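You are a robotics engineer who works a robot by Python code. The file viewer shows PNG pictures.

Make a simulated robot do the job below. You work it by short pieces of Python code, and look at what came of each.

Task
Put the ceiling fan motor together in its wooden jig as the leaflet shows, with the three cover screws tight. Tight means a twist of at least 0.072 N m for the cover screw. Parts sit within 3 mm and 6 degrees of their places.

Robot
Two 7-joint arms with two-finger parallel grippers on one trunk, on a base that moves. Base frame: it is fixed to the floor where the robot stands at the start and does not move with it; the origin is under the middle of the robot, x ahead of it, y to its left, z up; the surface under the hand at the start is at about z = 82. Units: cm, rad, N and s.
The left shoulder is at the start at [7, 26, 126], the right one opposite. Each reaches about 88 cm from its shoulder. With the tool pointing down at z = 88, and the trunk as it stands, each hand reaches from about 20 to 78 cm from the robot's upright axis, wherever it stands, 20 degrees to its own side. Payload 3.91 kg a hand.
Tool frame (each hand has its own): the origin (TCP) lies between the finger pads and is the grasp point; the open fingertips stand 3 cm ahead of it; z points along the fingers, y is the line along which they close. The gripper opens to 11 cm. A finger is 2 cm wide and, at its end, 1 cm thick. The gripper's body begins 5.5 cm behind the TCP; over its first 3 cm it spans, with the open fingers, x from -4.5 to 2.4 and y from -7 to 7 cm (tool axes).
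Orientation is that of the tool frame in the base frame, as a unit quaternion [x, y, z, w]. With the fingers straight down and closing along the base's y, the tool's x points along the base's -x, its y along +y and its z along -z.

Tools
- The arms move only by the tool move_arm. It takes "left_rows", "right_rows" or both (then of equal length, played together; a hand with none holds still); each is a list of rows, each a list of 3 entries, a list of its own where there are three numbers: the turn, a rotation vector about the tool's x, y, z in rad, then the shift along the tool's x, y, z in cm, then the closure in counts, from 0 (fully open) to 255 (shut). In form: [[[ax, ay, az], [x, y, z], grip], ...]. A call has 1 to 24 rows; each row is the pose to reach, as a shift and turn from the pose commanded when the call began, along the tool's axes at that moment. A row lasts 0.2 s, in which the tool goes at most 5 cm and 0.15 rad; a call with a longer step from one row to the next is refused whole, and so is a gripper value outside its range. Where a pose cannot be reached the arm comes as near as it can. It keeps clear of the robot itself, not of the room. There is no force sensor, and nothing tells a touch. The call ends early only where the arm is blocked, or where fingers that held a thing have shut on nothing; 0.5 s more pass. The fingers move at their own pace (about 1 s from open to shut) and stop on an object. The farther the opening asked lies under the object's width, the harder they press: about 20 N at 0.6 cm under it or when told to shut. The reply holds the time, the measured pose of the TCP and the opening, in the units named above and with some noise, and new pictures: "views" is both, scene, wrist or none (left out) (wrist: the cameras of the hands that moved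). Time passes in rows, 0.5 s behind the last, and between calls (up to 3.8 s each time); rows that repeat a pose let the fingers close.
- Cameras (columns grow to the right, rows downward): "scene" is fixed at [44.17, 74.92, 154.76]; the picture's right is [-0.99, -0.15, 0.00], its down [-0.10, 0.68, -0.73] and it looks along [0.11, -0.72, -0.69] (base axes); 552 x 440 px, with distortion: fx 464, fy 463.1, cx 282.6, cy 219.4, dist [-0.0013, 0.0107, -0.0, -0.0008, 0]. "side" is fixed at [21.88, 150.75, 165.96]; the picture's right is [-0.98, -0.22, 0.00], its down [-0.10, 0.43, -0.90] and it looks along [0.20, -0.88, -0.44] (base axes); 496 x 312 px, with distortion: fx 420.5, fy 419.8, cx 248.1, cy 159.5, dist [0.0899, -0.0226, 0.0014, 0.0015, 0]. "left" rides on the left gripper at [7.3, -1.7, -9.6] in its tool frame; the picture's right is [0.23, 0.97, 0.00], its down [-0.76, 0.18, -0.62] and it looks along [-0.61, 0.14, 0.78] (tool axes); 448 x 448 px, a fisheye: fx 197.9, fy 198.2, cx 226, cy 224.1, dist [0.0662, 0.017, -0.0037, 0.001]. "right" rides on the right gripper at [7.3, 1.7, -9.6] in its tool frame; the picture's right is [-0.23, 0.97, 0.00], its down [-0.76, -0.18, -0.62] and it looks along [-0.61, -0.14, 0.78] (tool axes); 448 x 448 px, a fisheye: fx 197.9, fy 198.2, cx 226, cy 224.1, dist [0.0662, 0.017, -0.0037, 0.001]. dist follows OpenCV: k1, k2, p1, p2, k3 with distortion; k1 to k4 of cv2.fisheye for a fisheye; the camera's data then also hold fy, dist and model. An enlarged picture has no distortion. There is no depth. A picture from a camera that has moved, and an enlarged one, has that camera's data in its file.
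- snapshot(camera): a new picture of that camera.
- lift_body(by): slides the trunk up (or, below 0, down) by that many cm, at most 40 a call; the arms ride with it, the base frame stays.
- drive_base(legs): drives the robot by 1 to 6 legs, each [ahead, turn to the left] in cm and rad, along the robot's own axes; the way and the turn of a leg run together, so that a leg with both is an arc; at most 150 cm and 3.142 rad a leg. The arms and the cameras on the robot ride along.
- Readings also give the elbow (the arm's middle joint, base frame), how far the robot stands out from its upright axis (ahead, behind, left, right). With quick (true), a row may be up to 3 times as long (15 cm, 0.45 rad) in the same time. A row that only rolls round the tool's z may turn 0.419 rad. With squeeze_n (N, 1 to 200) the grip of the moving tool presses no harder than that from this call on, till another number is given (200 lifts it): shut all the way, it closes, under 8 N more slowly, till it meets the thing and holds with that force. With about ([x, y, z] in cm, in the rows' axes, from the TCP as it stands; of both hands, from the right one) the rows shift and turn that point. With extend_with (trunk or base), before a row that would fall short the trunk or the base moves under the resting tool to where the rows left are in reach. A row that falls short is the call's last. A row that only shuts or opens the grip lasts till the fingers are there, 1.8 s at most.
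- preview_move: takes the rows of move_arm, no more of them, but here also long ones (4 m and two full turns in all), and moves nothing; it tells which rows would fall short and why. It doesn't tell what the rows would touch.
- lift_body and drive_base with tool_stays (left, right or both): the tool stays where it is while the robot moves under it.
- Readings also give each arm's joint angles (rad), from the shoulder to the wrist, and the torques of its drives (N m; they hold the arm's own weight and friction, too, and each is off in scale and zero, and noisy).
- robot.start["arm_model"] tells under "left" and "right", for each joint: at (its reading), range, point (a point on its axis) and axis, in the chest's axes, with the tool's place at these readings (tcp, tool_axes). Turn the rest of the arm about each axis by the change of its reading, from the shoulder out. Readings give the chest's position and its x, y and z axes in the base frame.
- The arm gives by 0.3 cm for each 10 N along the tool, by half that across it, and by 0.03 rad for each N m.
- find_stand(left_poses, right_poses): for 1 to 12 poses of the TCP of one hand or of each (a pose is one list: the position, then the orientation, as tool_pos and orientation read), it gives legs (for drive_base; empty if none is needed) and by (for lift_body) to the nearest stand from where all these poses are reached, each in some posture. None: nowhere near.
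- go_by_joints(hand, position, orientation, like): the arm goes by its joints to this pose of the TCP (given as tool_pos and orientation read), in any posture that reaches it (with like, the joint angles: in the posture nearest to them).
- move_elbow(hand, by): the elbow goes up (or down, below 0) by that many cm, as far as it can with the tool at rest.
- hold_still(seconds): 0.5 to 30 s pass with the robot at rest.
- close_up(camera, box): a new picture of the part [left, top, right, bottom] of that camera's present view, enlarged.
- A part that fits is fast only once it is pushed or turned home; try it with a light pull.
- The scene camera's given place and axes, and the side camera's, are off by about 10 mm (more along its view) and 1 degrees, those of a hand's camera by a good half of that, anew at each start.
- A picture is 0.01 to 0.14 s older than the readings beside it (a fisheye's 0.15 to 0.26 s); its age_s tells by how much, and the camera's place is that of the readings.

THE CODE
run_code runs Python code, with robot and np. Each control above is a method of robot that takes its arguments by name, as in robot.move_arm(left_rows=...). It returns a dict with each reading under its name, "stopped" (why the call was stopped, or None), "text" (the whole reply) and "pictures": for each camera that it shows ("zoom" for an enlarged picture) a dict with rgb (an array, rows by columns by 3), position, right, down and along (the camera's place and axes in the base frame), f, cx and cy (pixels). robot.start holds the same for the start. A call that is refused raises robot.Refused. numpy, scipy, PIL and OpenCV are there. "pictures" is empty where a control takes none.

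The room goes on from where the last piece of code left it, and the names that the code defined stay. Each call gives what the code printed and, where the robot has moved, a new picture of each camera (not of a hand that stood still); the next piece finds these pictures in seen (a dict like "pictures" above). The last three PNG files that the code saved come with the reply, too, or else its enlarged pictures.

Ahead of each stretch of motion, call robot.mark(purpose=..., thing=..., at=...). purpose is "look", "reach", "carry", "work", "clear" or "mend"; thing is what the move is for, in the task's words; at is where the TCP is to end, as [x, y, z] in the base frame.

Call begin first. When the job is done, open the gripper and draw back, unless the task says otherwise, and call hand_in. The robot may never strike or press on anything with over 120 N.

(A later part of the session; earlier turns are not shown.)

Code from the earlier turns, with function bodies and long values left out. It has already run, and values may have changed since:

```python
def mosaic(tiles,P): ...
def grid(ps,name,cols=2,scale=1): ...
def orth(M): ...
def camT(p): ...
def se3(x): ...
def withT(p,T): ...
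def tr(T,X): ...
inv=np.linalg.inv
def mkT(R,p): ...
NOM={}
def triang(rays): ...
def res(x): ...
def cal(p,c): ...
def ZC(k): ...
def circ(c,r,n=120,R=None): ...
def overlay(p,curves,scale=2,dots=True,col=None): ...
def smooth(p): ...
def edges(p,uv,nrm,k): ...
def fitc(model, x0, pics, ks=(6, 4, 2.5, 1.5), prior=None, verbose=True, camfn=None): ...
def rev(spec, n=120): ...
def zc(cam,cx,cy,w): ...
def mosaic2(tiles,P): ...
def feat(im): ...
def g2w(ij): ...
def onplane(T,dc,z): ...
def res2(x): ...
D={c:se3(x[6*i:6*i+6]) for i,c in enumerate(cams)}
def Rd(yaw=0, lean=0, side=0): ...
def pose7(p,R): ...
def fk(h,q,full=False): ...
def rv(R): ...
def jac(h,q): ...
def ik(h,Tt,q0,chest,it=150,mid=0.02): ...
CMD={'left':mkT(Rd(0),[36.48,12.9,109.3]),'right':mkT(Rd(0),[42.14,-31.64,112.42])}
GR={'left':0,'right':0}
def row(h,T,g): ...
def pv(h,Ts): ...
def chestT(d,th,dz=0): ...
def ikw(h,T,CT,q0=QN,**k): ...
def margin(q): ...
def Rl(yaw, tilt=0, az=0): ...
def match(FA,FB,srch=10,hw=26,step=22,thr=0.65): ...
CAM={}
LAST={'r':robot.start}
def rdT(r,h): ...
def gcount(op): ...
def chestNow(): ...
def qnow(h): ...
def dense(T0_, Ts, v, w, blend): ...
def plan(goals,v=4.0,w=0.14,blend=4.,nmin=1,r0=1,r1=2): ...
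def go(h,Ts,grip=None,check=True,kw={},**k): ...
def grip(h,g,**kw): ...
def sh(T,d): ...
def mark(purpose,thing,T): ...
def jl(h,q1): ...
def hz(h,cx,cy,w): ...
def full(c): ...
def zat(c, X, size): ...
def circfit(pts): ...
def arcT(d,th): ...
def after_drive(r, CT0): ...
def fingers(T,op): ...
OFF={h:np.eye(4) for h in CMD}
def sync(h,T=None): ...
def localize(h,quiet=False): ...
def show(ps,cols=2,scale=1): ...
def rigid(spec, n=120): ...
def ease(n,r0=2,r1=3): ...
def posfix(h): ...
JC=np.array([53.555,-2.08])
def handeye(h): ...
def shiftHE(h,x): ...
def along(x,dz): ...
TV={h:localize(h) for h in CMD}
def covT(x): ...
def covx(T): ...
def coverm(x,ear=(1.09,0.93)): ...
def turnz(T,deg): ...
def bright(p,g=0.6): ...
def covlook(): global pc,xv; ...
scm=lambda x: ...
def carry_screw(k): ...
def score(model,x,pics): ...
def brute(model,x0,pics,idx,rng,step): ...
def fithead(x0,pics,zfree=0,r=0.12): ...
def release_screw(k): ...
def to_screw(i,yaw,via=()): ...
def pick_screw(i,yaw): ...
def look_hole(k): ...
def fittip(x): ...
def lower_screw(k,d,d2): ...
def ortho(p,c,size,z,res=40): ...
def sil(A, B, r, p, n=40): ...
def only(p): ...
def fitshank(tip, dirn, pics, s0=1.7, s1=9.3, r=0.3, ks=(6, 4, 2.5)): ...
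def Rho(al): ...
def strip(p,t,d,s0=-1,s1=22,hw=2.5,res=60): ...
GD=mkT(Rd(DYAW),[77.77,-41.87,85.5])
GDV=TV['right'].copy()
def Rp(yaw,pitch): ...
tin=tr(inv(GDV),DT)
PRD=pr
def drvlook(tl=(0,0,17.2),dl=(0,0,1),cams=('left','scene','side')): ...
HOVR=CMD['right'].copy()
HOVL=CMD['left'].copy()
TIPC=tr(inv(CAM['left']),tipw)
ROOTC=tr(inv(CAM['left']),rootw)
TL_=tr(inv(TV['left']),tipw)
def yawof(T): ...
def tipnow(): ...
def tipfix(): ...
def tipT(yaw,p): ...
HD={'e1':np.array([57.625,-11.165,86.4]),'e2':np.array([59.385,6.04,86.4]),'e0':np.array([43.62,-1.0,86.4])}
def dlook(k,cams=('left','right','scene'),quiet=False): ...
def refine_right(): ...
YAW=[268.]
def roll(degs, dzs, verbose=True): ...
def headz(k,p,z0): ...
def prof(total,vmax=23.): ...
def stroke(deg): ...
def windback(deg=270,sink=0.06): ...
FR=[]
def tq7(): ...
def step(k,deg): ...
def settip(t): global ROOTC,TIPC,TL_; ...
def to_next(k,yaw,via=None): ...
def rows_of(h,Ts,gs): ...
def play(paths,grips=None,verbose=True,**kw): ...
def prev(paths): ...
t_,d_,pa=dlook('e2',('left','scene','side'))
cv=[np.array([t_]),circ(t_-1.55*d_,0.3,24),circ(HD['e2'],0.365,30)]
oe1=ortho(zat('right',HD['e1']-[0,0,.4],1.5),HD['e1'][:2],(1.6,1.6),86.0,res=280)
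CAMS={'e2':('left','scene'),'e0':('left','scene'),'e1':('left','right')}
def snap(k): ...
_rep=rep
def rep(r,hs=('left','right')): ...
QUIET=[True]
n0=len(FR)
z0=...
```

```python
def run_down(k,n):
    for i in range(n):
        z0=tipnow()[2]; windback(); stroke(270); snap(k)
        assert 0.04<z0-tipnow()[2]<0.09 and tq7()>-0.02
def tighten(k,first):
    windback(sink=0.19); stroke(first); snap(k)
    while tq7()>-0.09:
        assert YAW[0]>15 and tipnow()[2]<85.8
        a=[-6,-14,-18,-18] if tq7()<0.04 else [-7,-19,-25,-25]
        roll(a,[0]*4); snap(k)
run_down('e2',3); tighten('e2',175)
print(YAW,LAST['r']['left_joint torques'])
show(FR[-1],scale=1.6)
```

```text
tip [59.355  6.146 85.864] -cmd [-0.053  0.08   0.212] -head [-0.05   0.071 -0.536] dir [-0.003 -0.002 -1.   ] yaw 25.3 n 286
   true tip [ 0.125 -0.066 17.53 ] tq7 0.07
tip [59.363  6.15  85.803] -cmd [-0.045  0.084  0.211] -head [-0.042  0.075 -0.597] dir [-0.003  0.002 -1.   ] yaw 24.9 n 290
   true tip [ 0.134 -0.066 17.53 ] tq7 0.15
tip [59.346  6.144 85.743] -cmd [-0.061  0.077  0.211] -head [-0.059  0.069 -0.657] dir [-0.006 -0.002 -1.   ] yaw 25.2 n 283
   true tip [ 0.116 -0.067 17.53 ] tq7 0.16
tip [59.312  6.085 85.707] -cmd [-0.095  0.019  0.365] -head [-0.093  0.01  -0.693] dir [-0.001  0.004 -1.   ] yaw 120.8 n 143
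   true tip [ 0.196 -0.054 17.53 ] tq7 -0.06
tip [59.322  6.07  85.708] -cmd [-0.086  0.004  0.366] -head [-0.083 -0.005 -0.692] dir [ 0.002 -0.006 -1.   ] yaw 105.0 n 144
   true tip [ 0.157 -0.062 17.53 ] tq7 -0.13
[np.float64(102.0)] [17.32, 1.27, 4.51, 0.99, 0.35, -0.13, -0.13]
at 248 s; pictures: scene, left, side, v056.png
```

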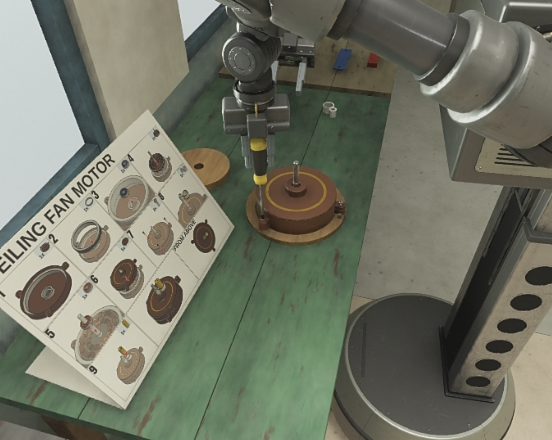

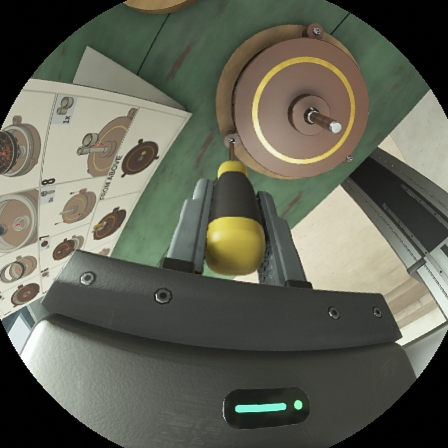

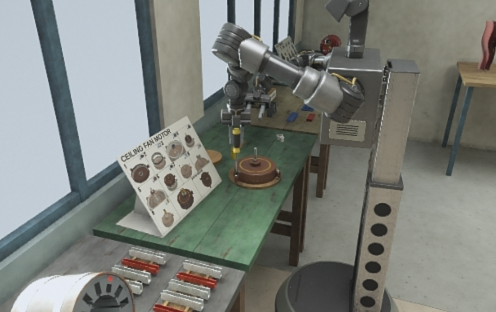

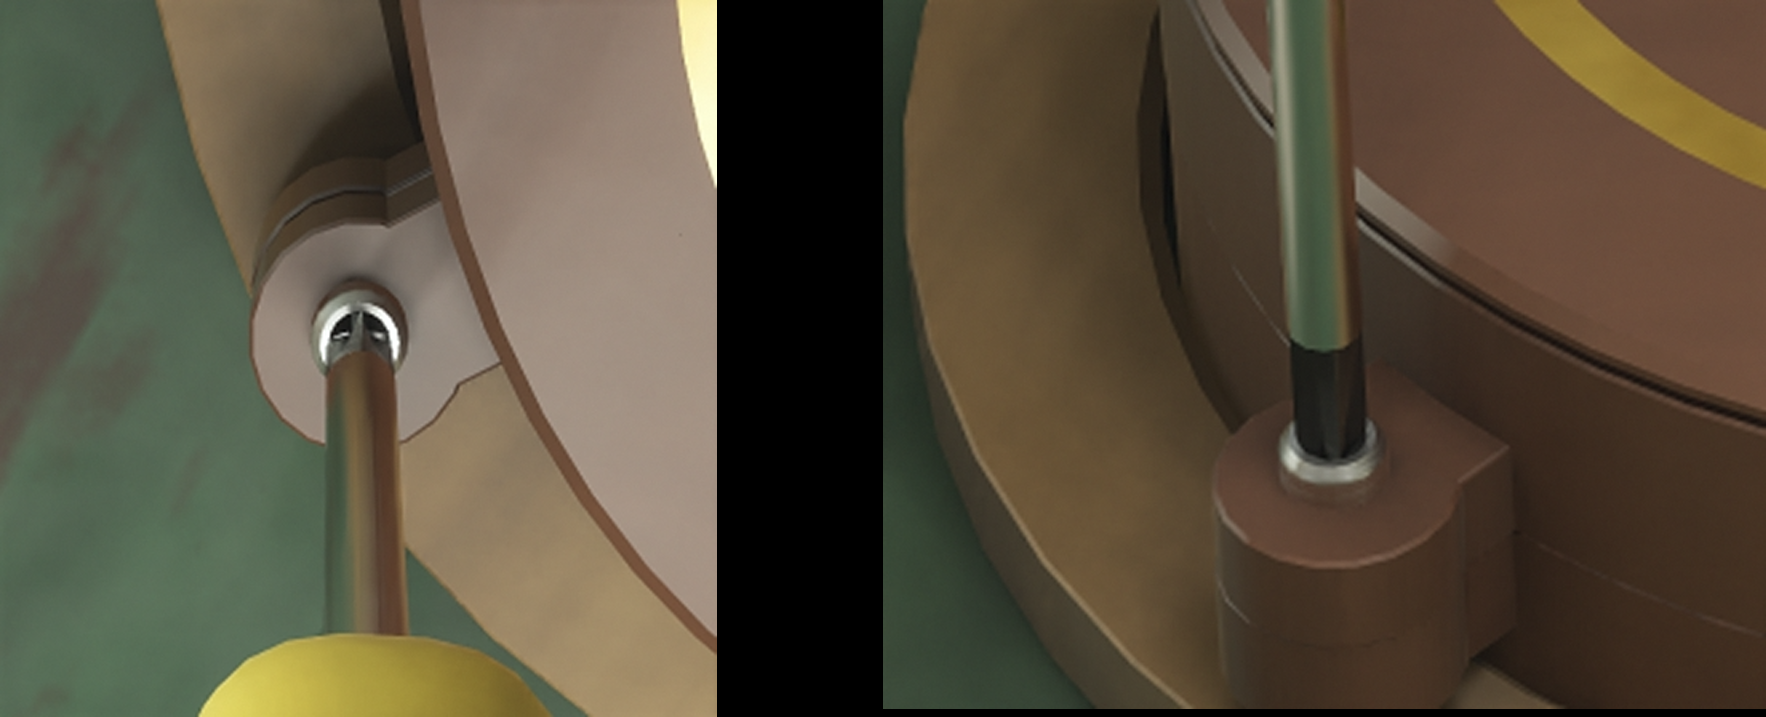

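```python
settip([0.14,-0.03,17.53])
def to_next(k,yaw,via=None):
    t0=tr(CMD['left'],TL_); y0=YAW[0]; t1=HD[k]+[0,0,.6]
    mark('reach','cover screw',tipT(yaw,HD[k]))
    Ts=[tipT(y0,t0+[0,0,1.4]),tipT(y0+(yaw-y0)*.15,np.r_[t0[:2],89.8]),tipT((y0+yaw)/2,via),tipT(y0+(yaw-y0)*.85,np.r_[t1[:2],89.8]),tipT(yaw,t1)]
    go('left',Ts,v=2,w=.145,blend=1.5); YAW[0]=yaw
QUIET[0]=False
to_next('e0',241,via=[50.5,4.5,90])
t_,d_,pa=dlook('e0',('left','scene','right'))
cv=[np.array([t_]),circ(t_-1.55*d_,0.3,24),circ(HD['e0'],0.365,30)]
show([overlay(q,cv,scale=1.4) for q in pa],cols=3)
print(robot.preview_move(left_rows=[[[0,0,float(np.radians(a))],[0,0,1.2],255] for a in list(range(20,260,20))+list(range(220,-41,-26))])['text'])
```

```text
t 252.3 stopped None chest [14.1, -2.75, 125.35]
  left [ 43.542  -1.416 104.406] err [-0.036 -0.279 -0.124] [0.002 0.001 0.003] open 2.92 q [2.098, -0.103, -1.829, 2.34, -0.988, 0.173, 1.927] tq [14.92, 4.56, 5.29, 0.16, -0.08, -0.02, 0.07]
tip [43.564 -1.129 87.013] -cmd [-0.056 -0.129  0.013] -head [-0.056 -0.129  0.613] dir [ 0.002  0.008 -1.   ] yaw 241.1 n 156
every row is in reach
at 252 s; pictures: scene, left, side, v057.png
```

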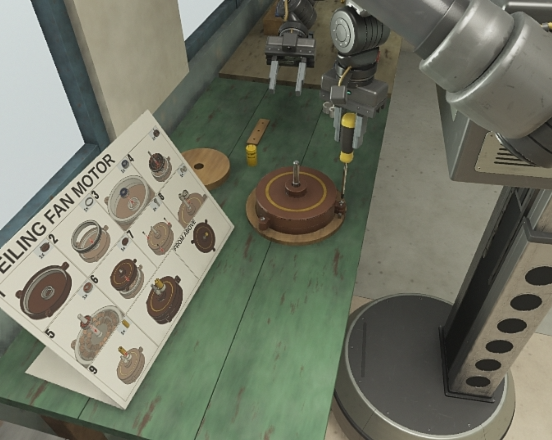

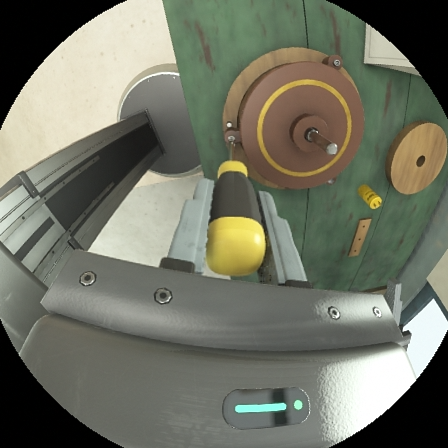

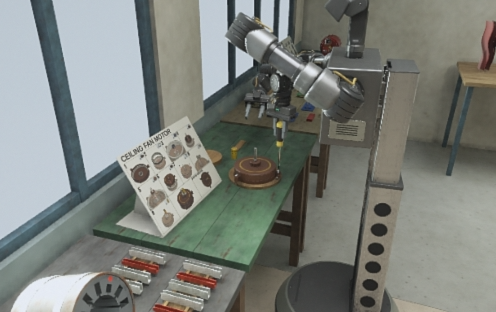

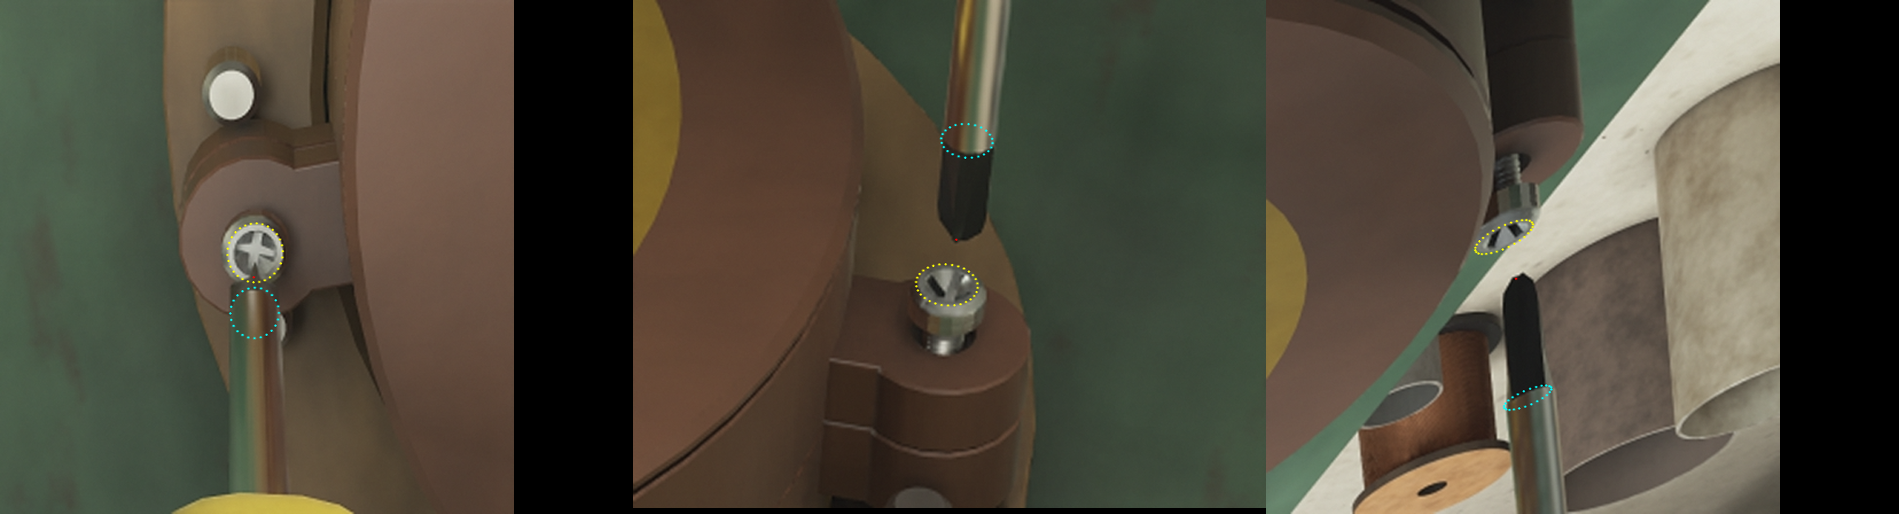

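```python
QUIET[0]=True; HD['e0'][:2]=[43.61,-1.0]; tipfix()
mark('work','cover screw',tipT(233,HD['e0']-[0,0,.7]))
n0=len(FR)
play({'left':[tipT(y,np.r_[HD['e0'][:2],z]) for y,z in ((241,86.75),(239,86.35),(236,86.05),(233,85.82),(233,85.82))]}); YAW[0]=233.
snap('e0'); assert abs(tipnow()[2]-86.1)<0.06
z0=tipnow()[2]; stroke(240); snap('e0'); assert 0.035<z0-tipnow()[2]<0.09; print(LAST['r']['left_joint angles'])
run_down('e0',2)
show([FR[n0][0],FR[n0][1],FR[-1][0],FR[-1][1]],cols=4)
```

```text
tip [43.627 -0.99  86.094] -cmd [0.017 0.01  0.274] -head [ 0.017  0.01  -0.306] dir [ 0.002  0.01  -1.   ] yaw 233.6 n 146
   true tip [ 0.122 -0.037 17.53 ] tq7 0.09
tip [43.599 -0.991 86.042] -cmd [-0.011  0.009  0.222] -head [-0.011  0.009 -0.358] dir [-0.011 -0.001 -1.   ] yaw 353.3 n 418
   true tip [ 0.128 -0.038 17.53 ] tq7 0.11
[2.037, -0.082, -1.819, 2.339, -1.04, 0.148, -2.423]
tip [43.592 -0.966 85.982] -cmd [-0.018  0.034  0.222] -head [-0.018  0.034 -0.418] dir [-0.014 -0.001 -1.   ] yaw 353.2 n 423
   true tip [ 0.118 -0.061 17.53 ] tq7 0.14
tip [43.601 -0.972 85.924] -cmd [-0.009  0.028  0.224] -head [-0.009  0.028 -0.476] dir [-0.006 -0.002 -1.   ] yaw 354.8 n 426
   true tip [ 0.129 -0.057 17.53 ] tq7 0.07
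at 271 s; pictures: scene, left, side, v058.png
```

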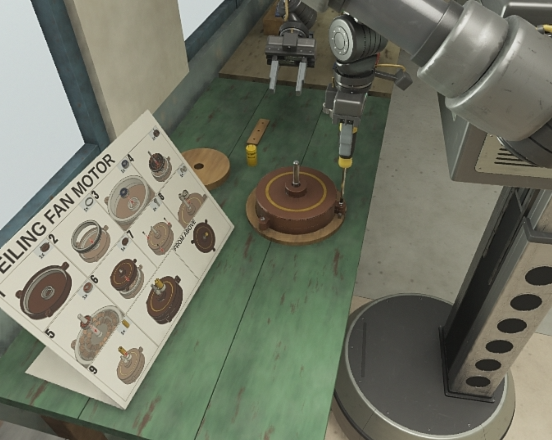

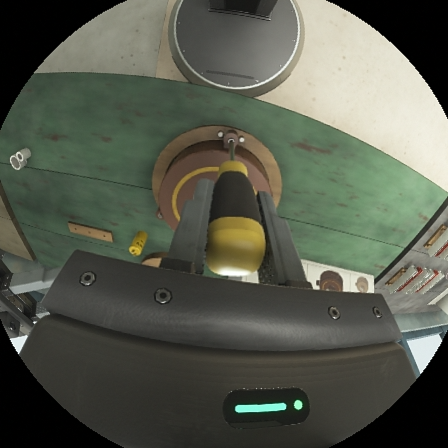

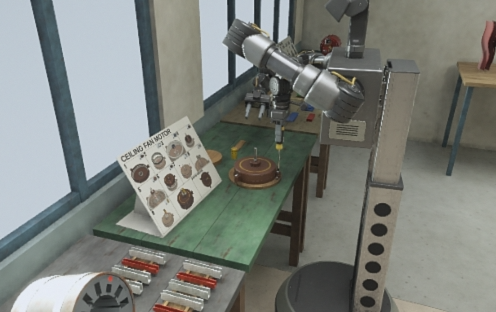

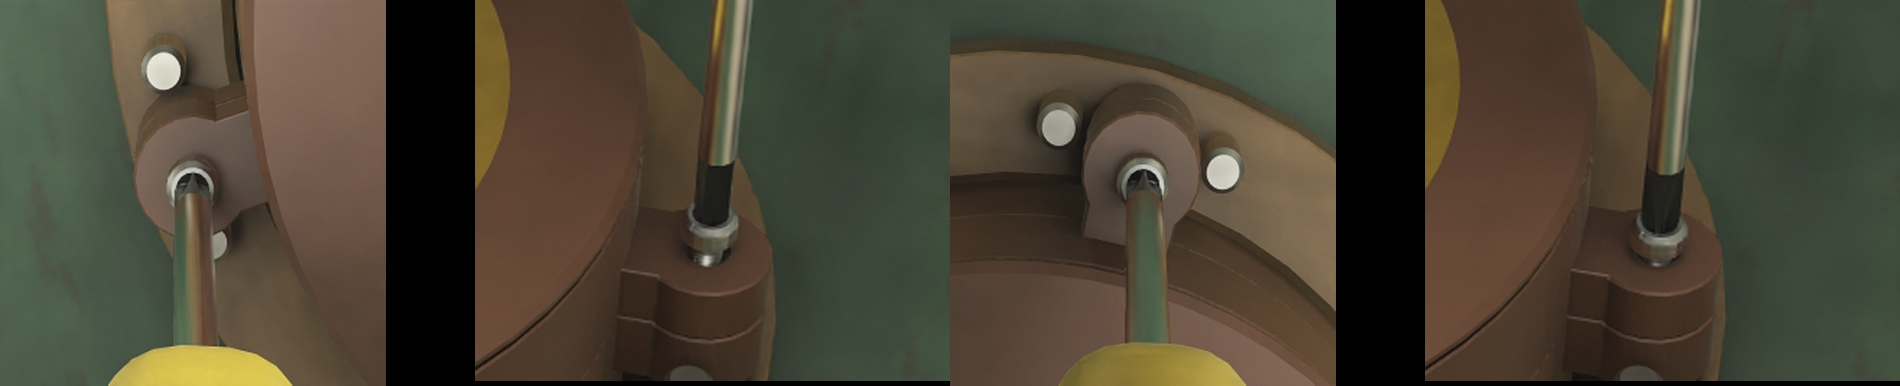

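```python
run_down('e0',3)
windback(sink=0.19); stroke(245); snap('e0')
while tq7()>-0.10:
    assert YAW[0]>-14 and tipnow()[2]<85.8
    roll([-5,-12,-16,-16],[0]*4); snap('e0')
print(YAW,LAST['r']['left_joint torques'],LAST['r']['left_joint angles'])
show(FR[-1]+[zat('right',HD['e0']-[0,0,.3],1.5)],cols=3,scale=1.3)
```

```text
tip [43.598 -0.97  85.864] -cmd [-0.012  0.03   0.224] -head [-0.012  0.03  -0.536] dir [-0.005 -0.003 -1.   ] yaw 354.9 n 426
   true tip [ 0.125 -0.059 17.53 ] tq7 0.05
tip [43.607 -0.971 85.805] -cmd [-0.003  0.029  0.225] -head [-0.003  0.029 -0.595] dir [-0.012  0.001 -1.   ] yaw 353.5 n 436
   true tip [ 0.134 -0.059 17.53 ] tq7 0.16
tip [43.61  -0.974 85.741] -cmd [-0.     0.026  0.221] -head [-0.     0.026 -0.659] dir [-0.006 -0.001 -1.   ] yaw 355.1 n 423
   true tip [ 0.137 -0.056 17.53 ] tq7 0.09
tip [43.605 -0.963 85.694] -cmd [-0.005  0.037  0.364] -head [-0.005  0.037 -0.706] dir [-0.004 -0.003 -1.   ] yaw 20.1 n 411
   true tip [ 0.148 -0.066 17.53 ] tq7 -0.12
[np.float64(18.0)] [13.26, 3.23, 4.18, 1.15, -0.25, 0.14, -0.12] [2.053, -0.098, -1.845, 2.347, -1.012, 0.127, -1.963]
at 298 s; pictures: scene, left, side, v059.png
```

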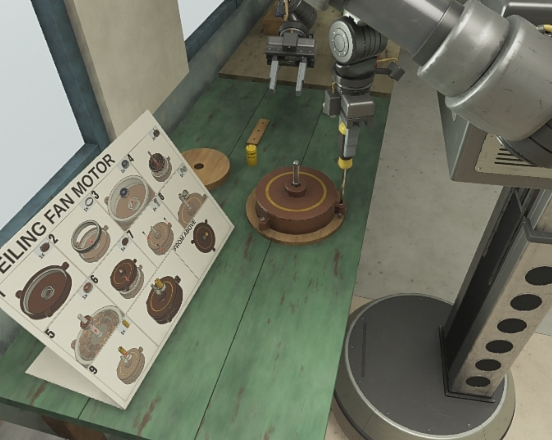

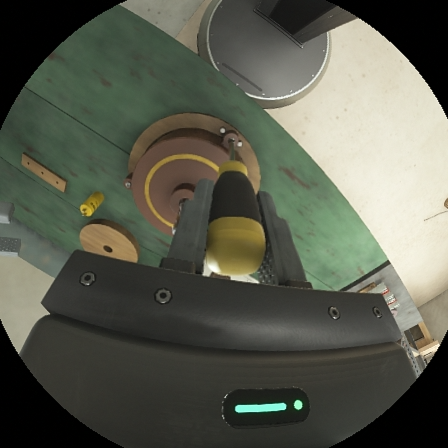

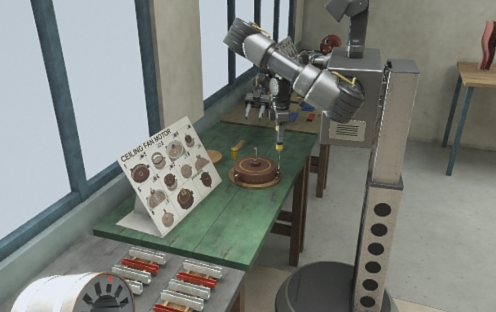

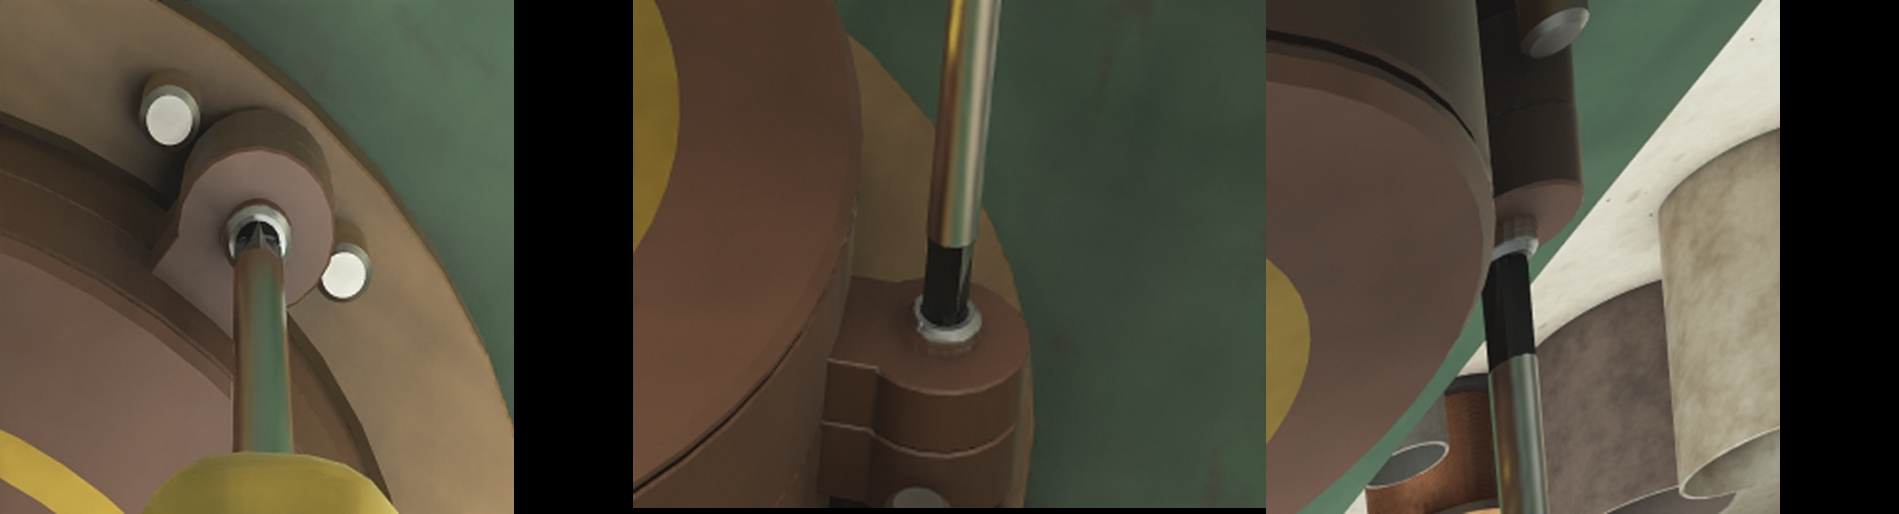

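```python
print(CMD,GR)
print(HOVR,HOVL,GD,GDV)
print(len(PRD))
p1=robot.snapshot(camera='scene')['pictures']['scene']; p2=robot.snapshot(camera='side')['pictures']['side']
from PIL import Image
Image.fromarray(p1['rgb']).resize((1104,880),Image.BICUBIC).save('a.png')
```

```text
{'left': array([[ -0.951,  -0.309,   0.   ,  43.734],
       [ -0.309,   0.951,   0.   ,  -0.928],
       [  0.   ,   0.   ,  -1.   , 102.86 ],
       [  0.   ,   0.   ,   0.   ,   1.   ]]), 'right': array([[  0.   ,  -1.   ,   0.   ,  58.5  ],
       [ -0.469,   0.   ,   0.883, -21.   ],
       [ -0.883,  -0.   ,  -0.469, 103.3  ],
       [  0.   ,   0.   ,   0.   ,   1.   ]])} {'left': 255, 'right': 144}
[[ -0.     -1.      0.     57.673]
 [ -0.075   0.      0.997 -12.685]
 [ -0.997   0.     -0.075 104.276]
 [  0.      0.      0.      1.   ]] [[  1.    -0.     0.    57.62]
 [ -0.    -1.     0.   -10.81]
 [  0.     0.    -1.   109.15]
 [  0.     0.     0.     1.  ]] [[  0.151   0.988   0.     77.77 ]
 [  0.988  -0.151   0.    -41.87 ]
 [  0.      0.     -1.     85.5  ]
 [  0.      0.      0.      1.   ]] [[  0.153   0.988   0.     77.722]
 [  0.988  -0.153   0.001 -41.818]
 [  0.001  -0.     -1.     85.3  ]
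 [  0.      0.      0.      1.   ]]
28
at 298 s; pictures: a.png
```

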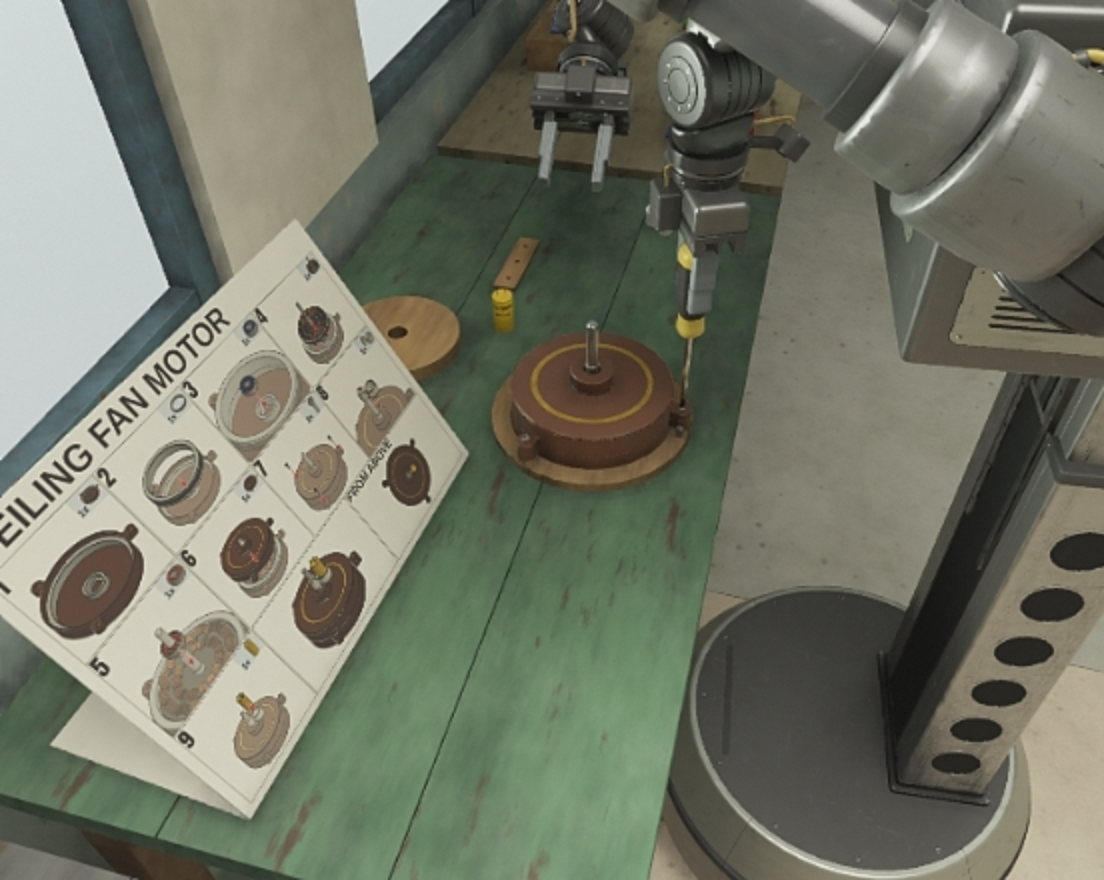

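View /workdir/runs/start0/leaf.png

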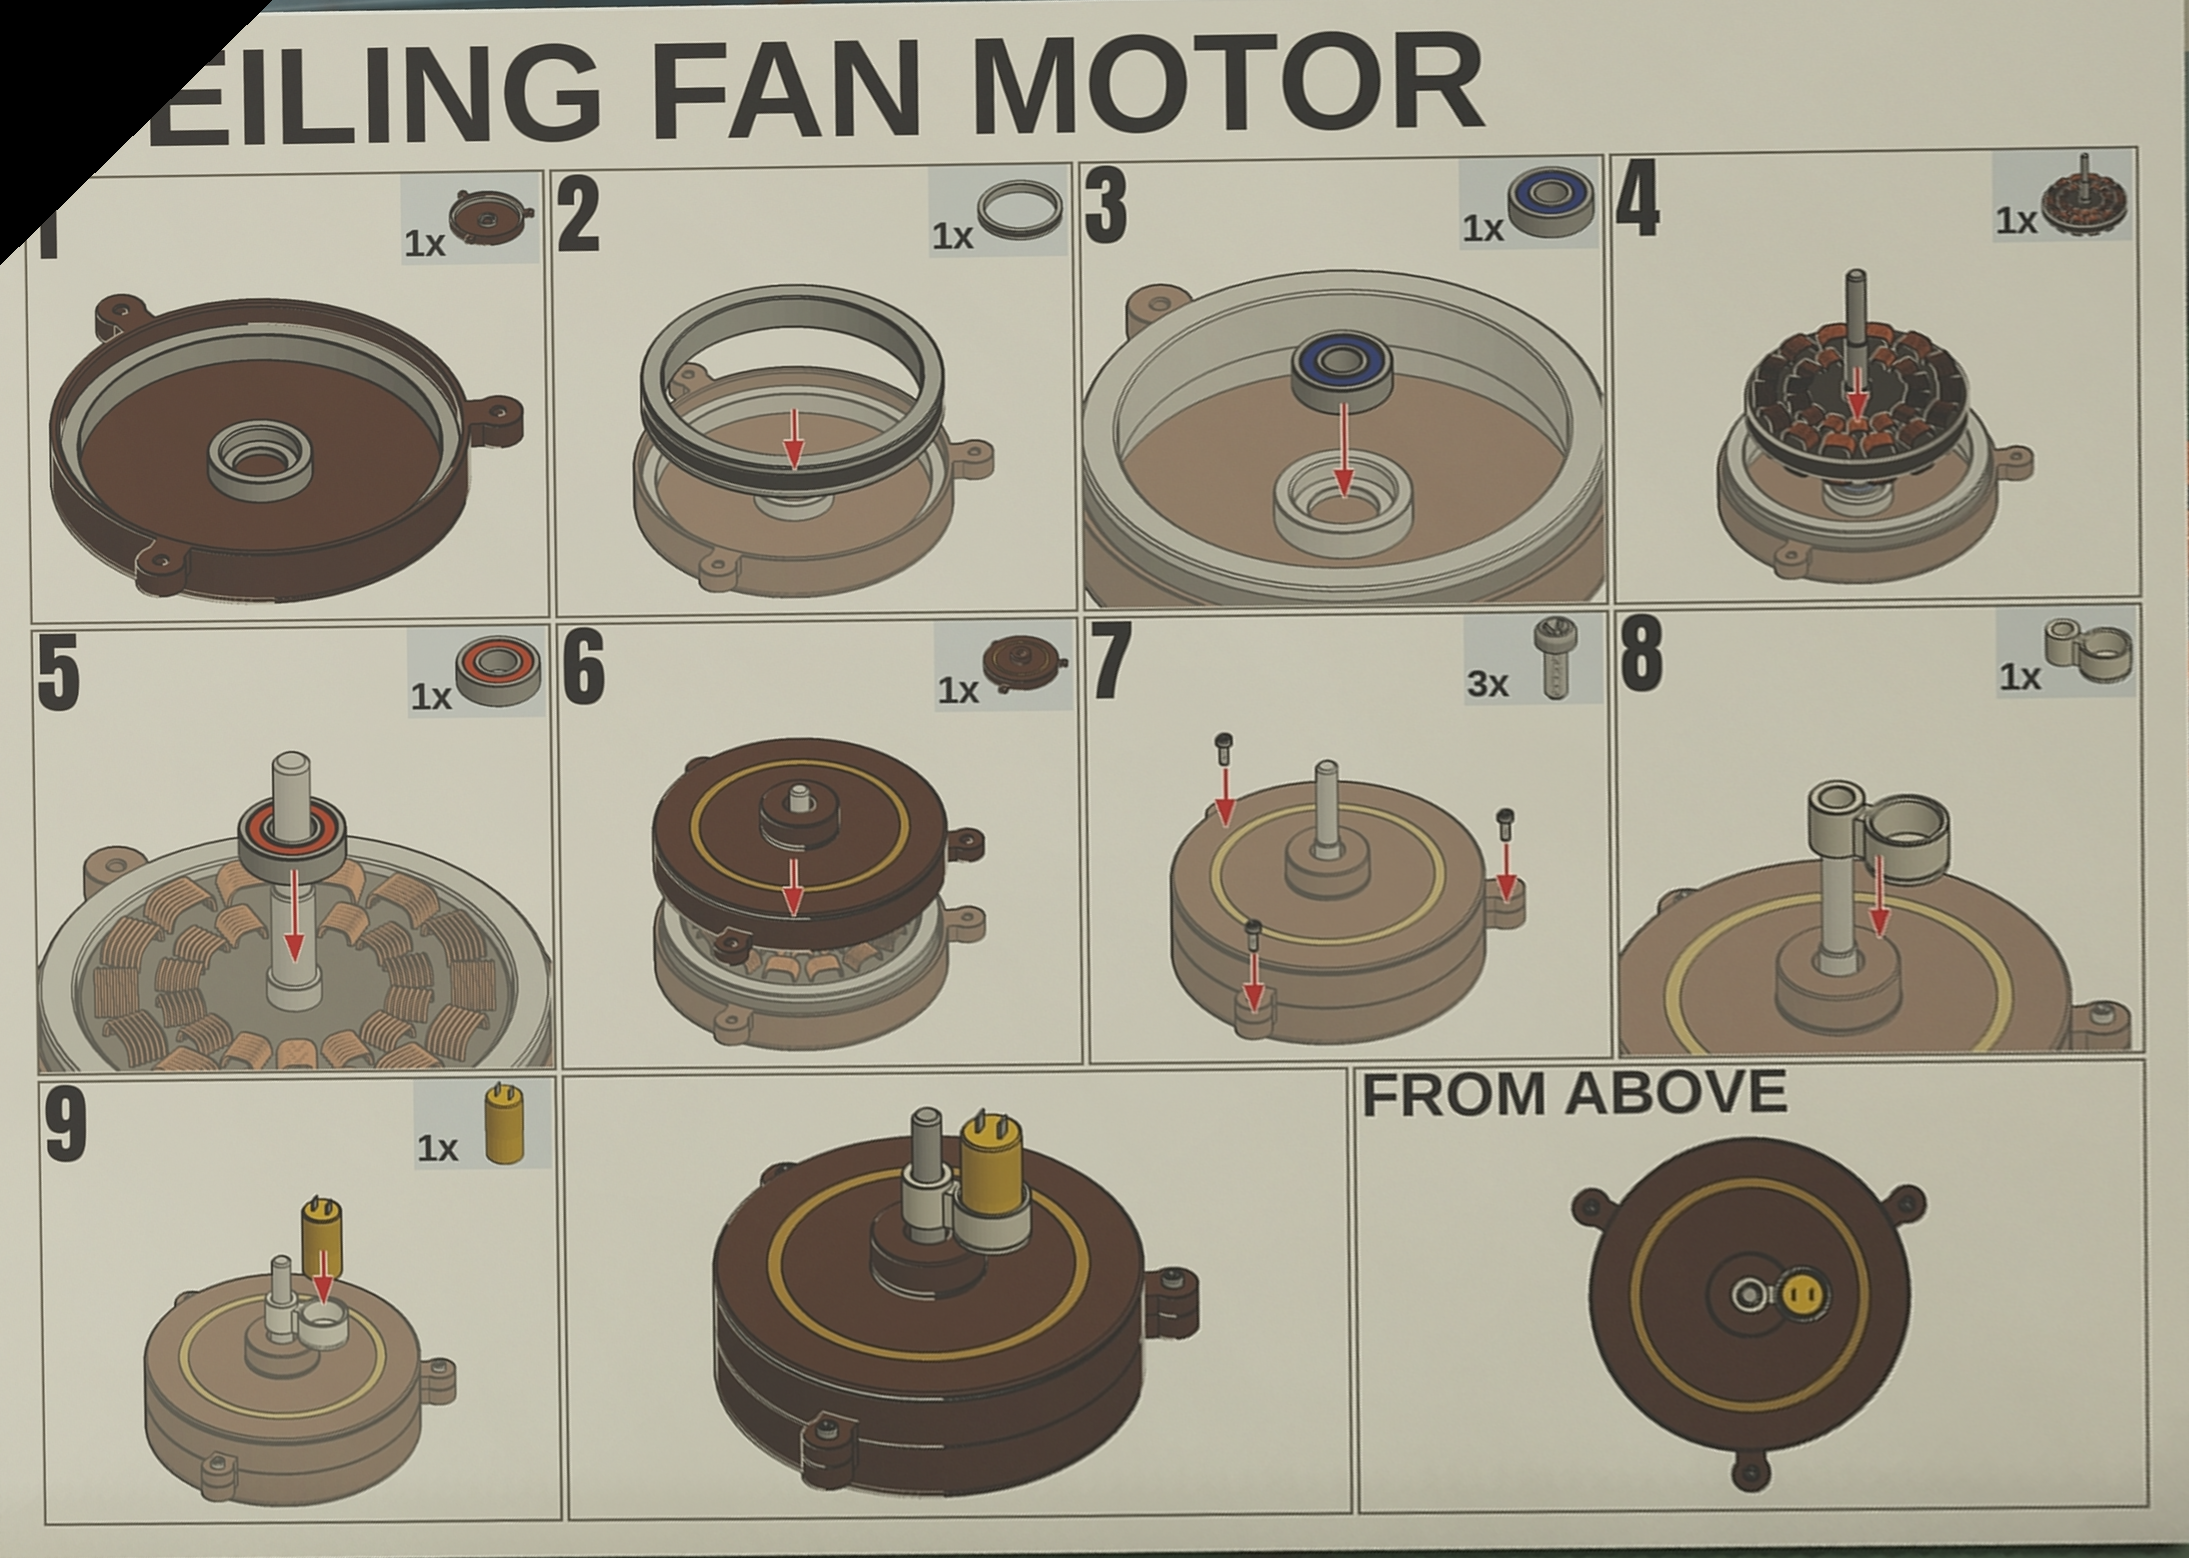

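```python
for T in PRD: print(np.round(T[:3,3],1), np.round(tr(T,tin),1))
print(LAST['r']['text'])
```

```text
[ 77.6 -41.9  86.8] [ 79.5 -29.9  83.7]
[ 77.2 -41.9  89.4] [ 79.1 -29.9  86.3]
[ 76.4 -41.4  92.3] [ 78.8 -29.5  89.3]
[ 75.1 -40.2  93.5] [ 79.  -28.6  90.8]
[ 73.7 -38.8  94.3] [ 79.2 -27.9  91.9]
[ 72.4 -37.5  95. ] [ 79.3 -27.3  93. ]
[ 71.2 -36.1  95.8] [ 79.3 -26.9  94.1]
[ 70.  -34.8  96.5] [ 79.3 -26.6  95. ]
[ 68.8 -33.5  97.2] [ 79.1 -26.5  95.8]
[ 67.7 -32.2  97.8] [ 78.7 -26.5  96.4]
[ 66.7 -30.9  98.4] [ 78.3 -26.5  96.8]
[ 65.7 -29.7  99. ] [ 77.6 -26.5  97. ]
[ 64.8 -28.4  99.6] [ 76.8 -26.5  97. ]
[ 63.9 -27.1 100.2] [ 75.9 -26.4  96.8]
[ 63.1 -25.9 100.7] [ 74.8 -26.1  96.5]
[ 62.3 -24.7 101.2] [ 73.6 -25.7  96. ]
[ 61.6 -23.4 101.6] [ 72.3 -25.1  95.4]
[ 60.9 -22.2 102. ] [ 70.9 -24.2  94.8]
[ 60.3 -21.  102.5] [ 69.3 -23.2  94.1]
[ 59.7 -19.8 102.8] [ 67.7 -21.9  93.5]
[ 59.2 -18.6 103.2] [ 66.  -20.4  92.9]
[ 58.8 -17.4 103.5] [ 64.3 -18.7  92.4]
[ 58.4 -16.3 103.7] [ 62.6 -16.9  92. ]
[ 58.1 -15.1 103.9] [ 61.  -14.9  91.8]
[ 57.9 -13.9 104.1] [ 59.3 -12.8  91.8]
[ 57.8 -13.1 104.2] [ 58.2 -11.3  91.9]
[ 57.7 -12.7 104.3] [ 57.6 -10.5  92. ]
[ 57.7 -12.7 104.3] [ 57.6 -10.5  92. ]
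clock: 298.2
left_tool_pos: [43.74, -0.85, 103.3]
left_orientation: [-0.163, 0.987, -0.001, 0.002]
left_opening: 2.92
left_joint angles: [2.053, -0.098, -1.845, 2.347, -1.012, 0.127, -1.963]
left_joint torques: [13.26, 3.23, 4.18, 1.15, -0.25, 0.14, -0.12]
left_elbow: [54.61, 16.55, 141.75]
right_tool_pos: [58.48, -21.18, 103.01]
right_orientation: [-0.605, 0.605, 0.363, 0.368]
right_opening: 4.74
right_joint angles: [1.157, 1.079, -1.326, 2.066, -0.646, 0.398, 1.044]
right_joint torques: [16.45, 3.57, 9.0, 1.52, 1.59, 0.46, 0.02]
right_elbow: [39.86, -60.81, 117.41]
left joints allow a turn about the tool's z of: [0.873, -4.887]
trunk travel left (down, up): [-76.2, 17.8]
robot x, y, heading: [13.89, -2.57, -0.008]
stands out: [50.0, 28.4, 32.3, 65.4]
chest position: [14.13, -2.8, 125.17]
chest axes: [[1.0, -0.0045, 0.0003], [0.0045, 1.0, 0.0003], [-0.0003, -0.0003, 1.0]]
at 298 s; pictures: none, as the robot has not moved
```

```python
PRE=sh(HOVR,-5.2*HOVR[:3,2])
Pl=plan({'left':[tipT(18,[43.61,-1.0,89.3]),tipT(50,[45.0,-3.0,91.5]),HOVL]},v=3.5,w=0.145,blend=1.5)
n=len(Pl['left']); Pr=plan({'right':[PRE]},nmin=8)['right']
Pl['right']=[CMD['right']]*(n-len(Pr))+Pr
print(n,prev(Pl))
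tp=np.array([tr(T,TL_) for T in Pl['left']]); print(np.round(tp,1)); print(np.linalg.norm(tp[:,:2]-JC[:2],axis=1).min())
assert prev(Pl).startswith('every row')
mark('carry','screwdriver',HOVL)
r=play(Pl)
TV['left']=localize('left'); t_=tipnow(); d_=t_-tr(CAM['left'],ROOTC); d_/=np.linalg.norm(d_); print(t_,d_)
print(OFF['right']@rdT(r,'right'))
show([zat('scene',HD[k]+[0,0,.1],3.5) for k in HD]+[zat('scene',[57.6,-12,103],20)],2)
```

```text
24 every row is in reach
[[ 43.6  -1.   87. ]
 [ 43.7  -1.2  89.4]
 [ 44.1  -1.7  90. ]
 [ 44.4  -2.2  90.6]
 [ 44.8  -2.7  91.1]
 [ 45.2  -3.1  91.5]
 [ 46.   -3.6  91.5]
 [ 46.8  -4.1  91.5]
 [ 47.6  -4.6  91.5]
 [ 48.4  -5.1  91.5]
 [ 49.2  -5.6  91.5]
 [ 50.   -6.1  91.5]
 [ 50.7  -6.5  91.6]
 [ 51.5  -7.   91.6]
 [ 52.3  -7.5  91.6]
 [ 53.1  -8.   91.6]
 [ 53.9  -8.4  91.6]
 [ 54.6  -8.9  91.6]
 [ 55.4  -9.4  91.6]
 [ 56.2  -9.8  91.6]
 [ 57.  -10.3  91.6]
 [ 57.5 -10.6  91.6]
 [ 57.7 -10.8  91.6]
 [ 57.8 -10.8  91.6]]
5.272916096675235
left n 341 res 0.46 sd 0.008 tool [ 57.813 -10.744 109.105] -cmd [ 0.193  0.066 -0.045] [0.001 0.005 0.005] -rd [-0.017 -0.024 -0.065] -rcam [ 0.036 -0.048  0.038]
[ 57.861 -10.695  91.575] [ 0.002  0.003 -1.   ]
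[[  0.006  -1.      0.002  57.8  ]
 [ -0.074   0.002   0.997 -17.943]
 [ -0.997  -0.006  -0.074 104.698]
 [  0.      0.      0.      1.   ]]
at 303 s; pictures: scene, right, left, side, v060.png
```

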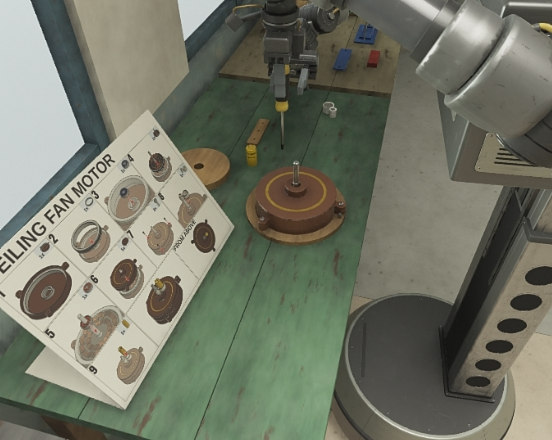

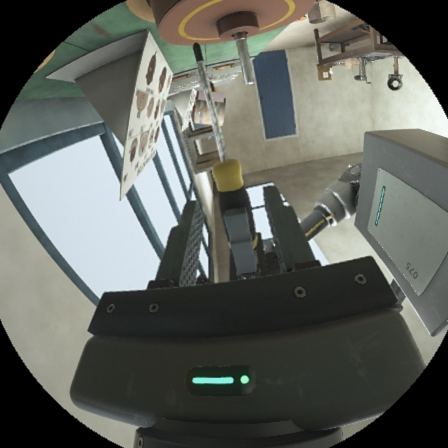

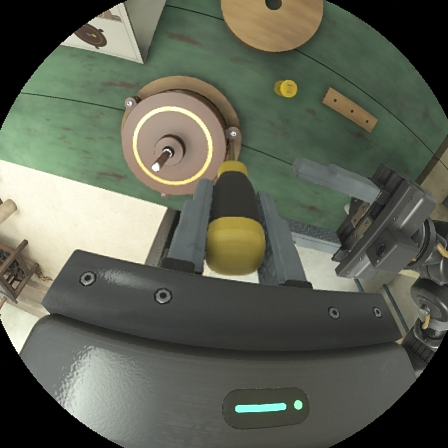

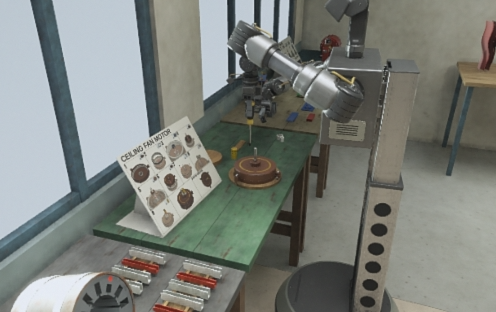

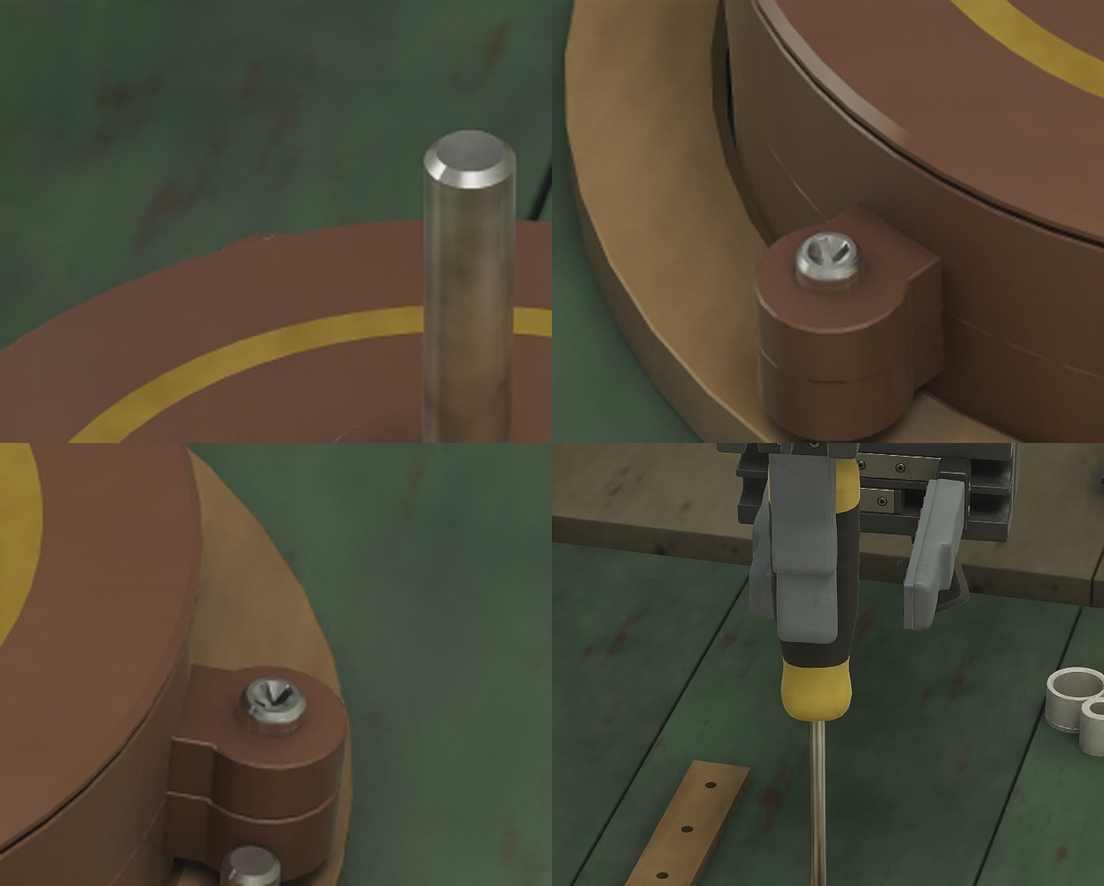

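```python
TR_=OFF['right']@rdT(r,'right'); print(CMD['right'],rdT(r,'right'),OFF['right'])
CAM['right']=TR_@NOM['right']@D['right']
def fingers(T,op):
    out=[]
    for s in (-1,1):
        out.append(tr(T,np.array([[x,s*(op/2+y),z] for x in (-1,1) for y in (0,) for z in np.linspace(-1,3.27,12)]+[[x,s*op/2,3.27] for x in np.linspace(-1,1,7)])))
    return out
ax=np.array([t_-d_*s for s in np.arange(0,21)])
pa=[zat('right',t_-d_*6,16),zat('left',tr(TR_,[0,0,2]),8),zat('scene',tr(TR_,[0,0,2]),8),zat('side',tr(TR_,[0,0,2]),8)]
show([overlay(p,[ax]+fingers(TR_,4.76),1) for p in pa],2,1.5)
```

```text
[[ -0.     -1.      0.     57.673]
 [ -0.075   0.      0.997 -17.87 ]
 [ -0.997   0.     -0.075 104.667]
 [  0.      0.      0.      1.   ]] [[  0.006  -1.      0.002  57.72 ]
 [ -0.074   0.002   0.997 -17.94 ]
 [ -0.997  -0.006  -0.074 104.38 ]
 [  0.      0.      0.      1.   ]] [[ 1.     0.     0.     0.08 ]
 [ 0.     1.     0.    -0.003]
 [ 0.     0.     1.     0.318]
 [ 0.     0.     0.     1.   ]]
at 303 s; pictures: v061.png
```

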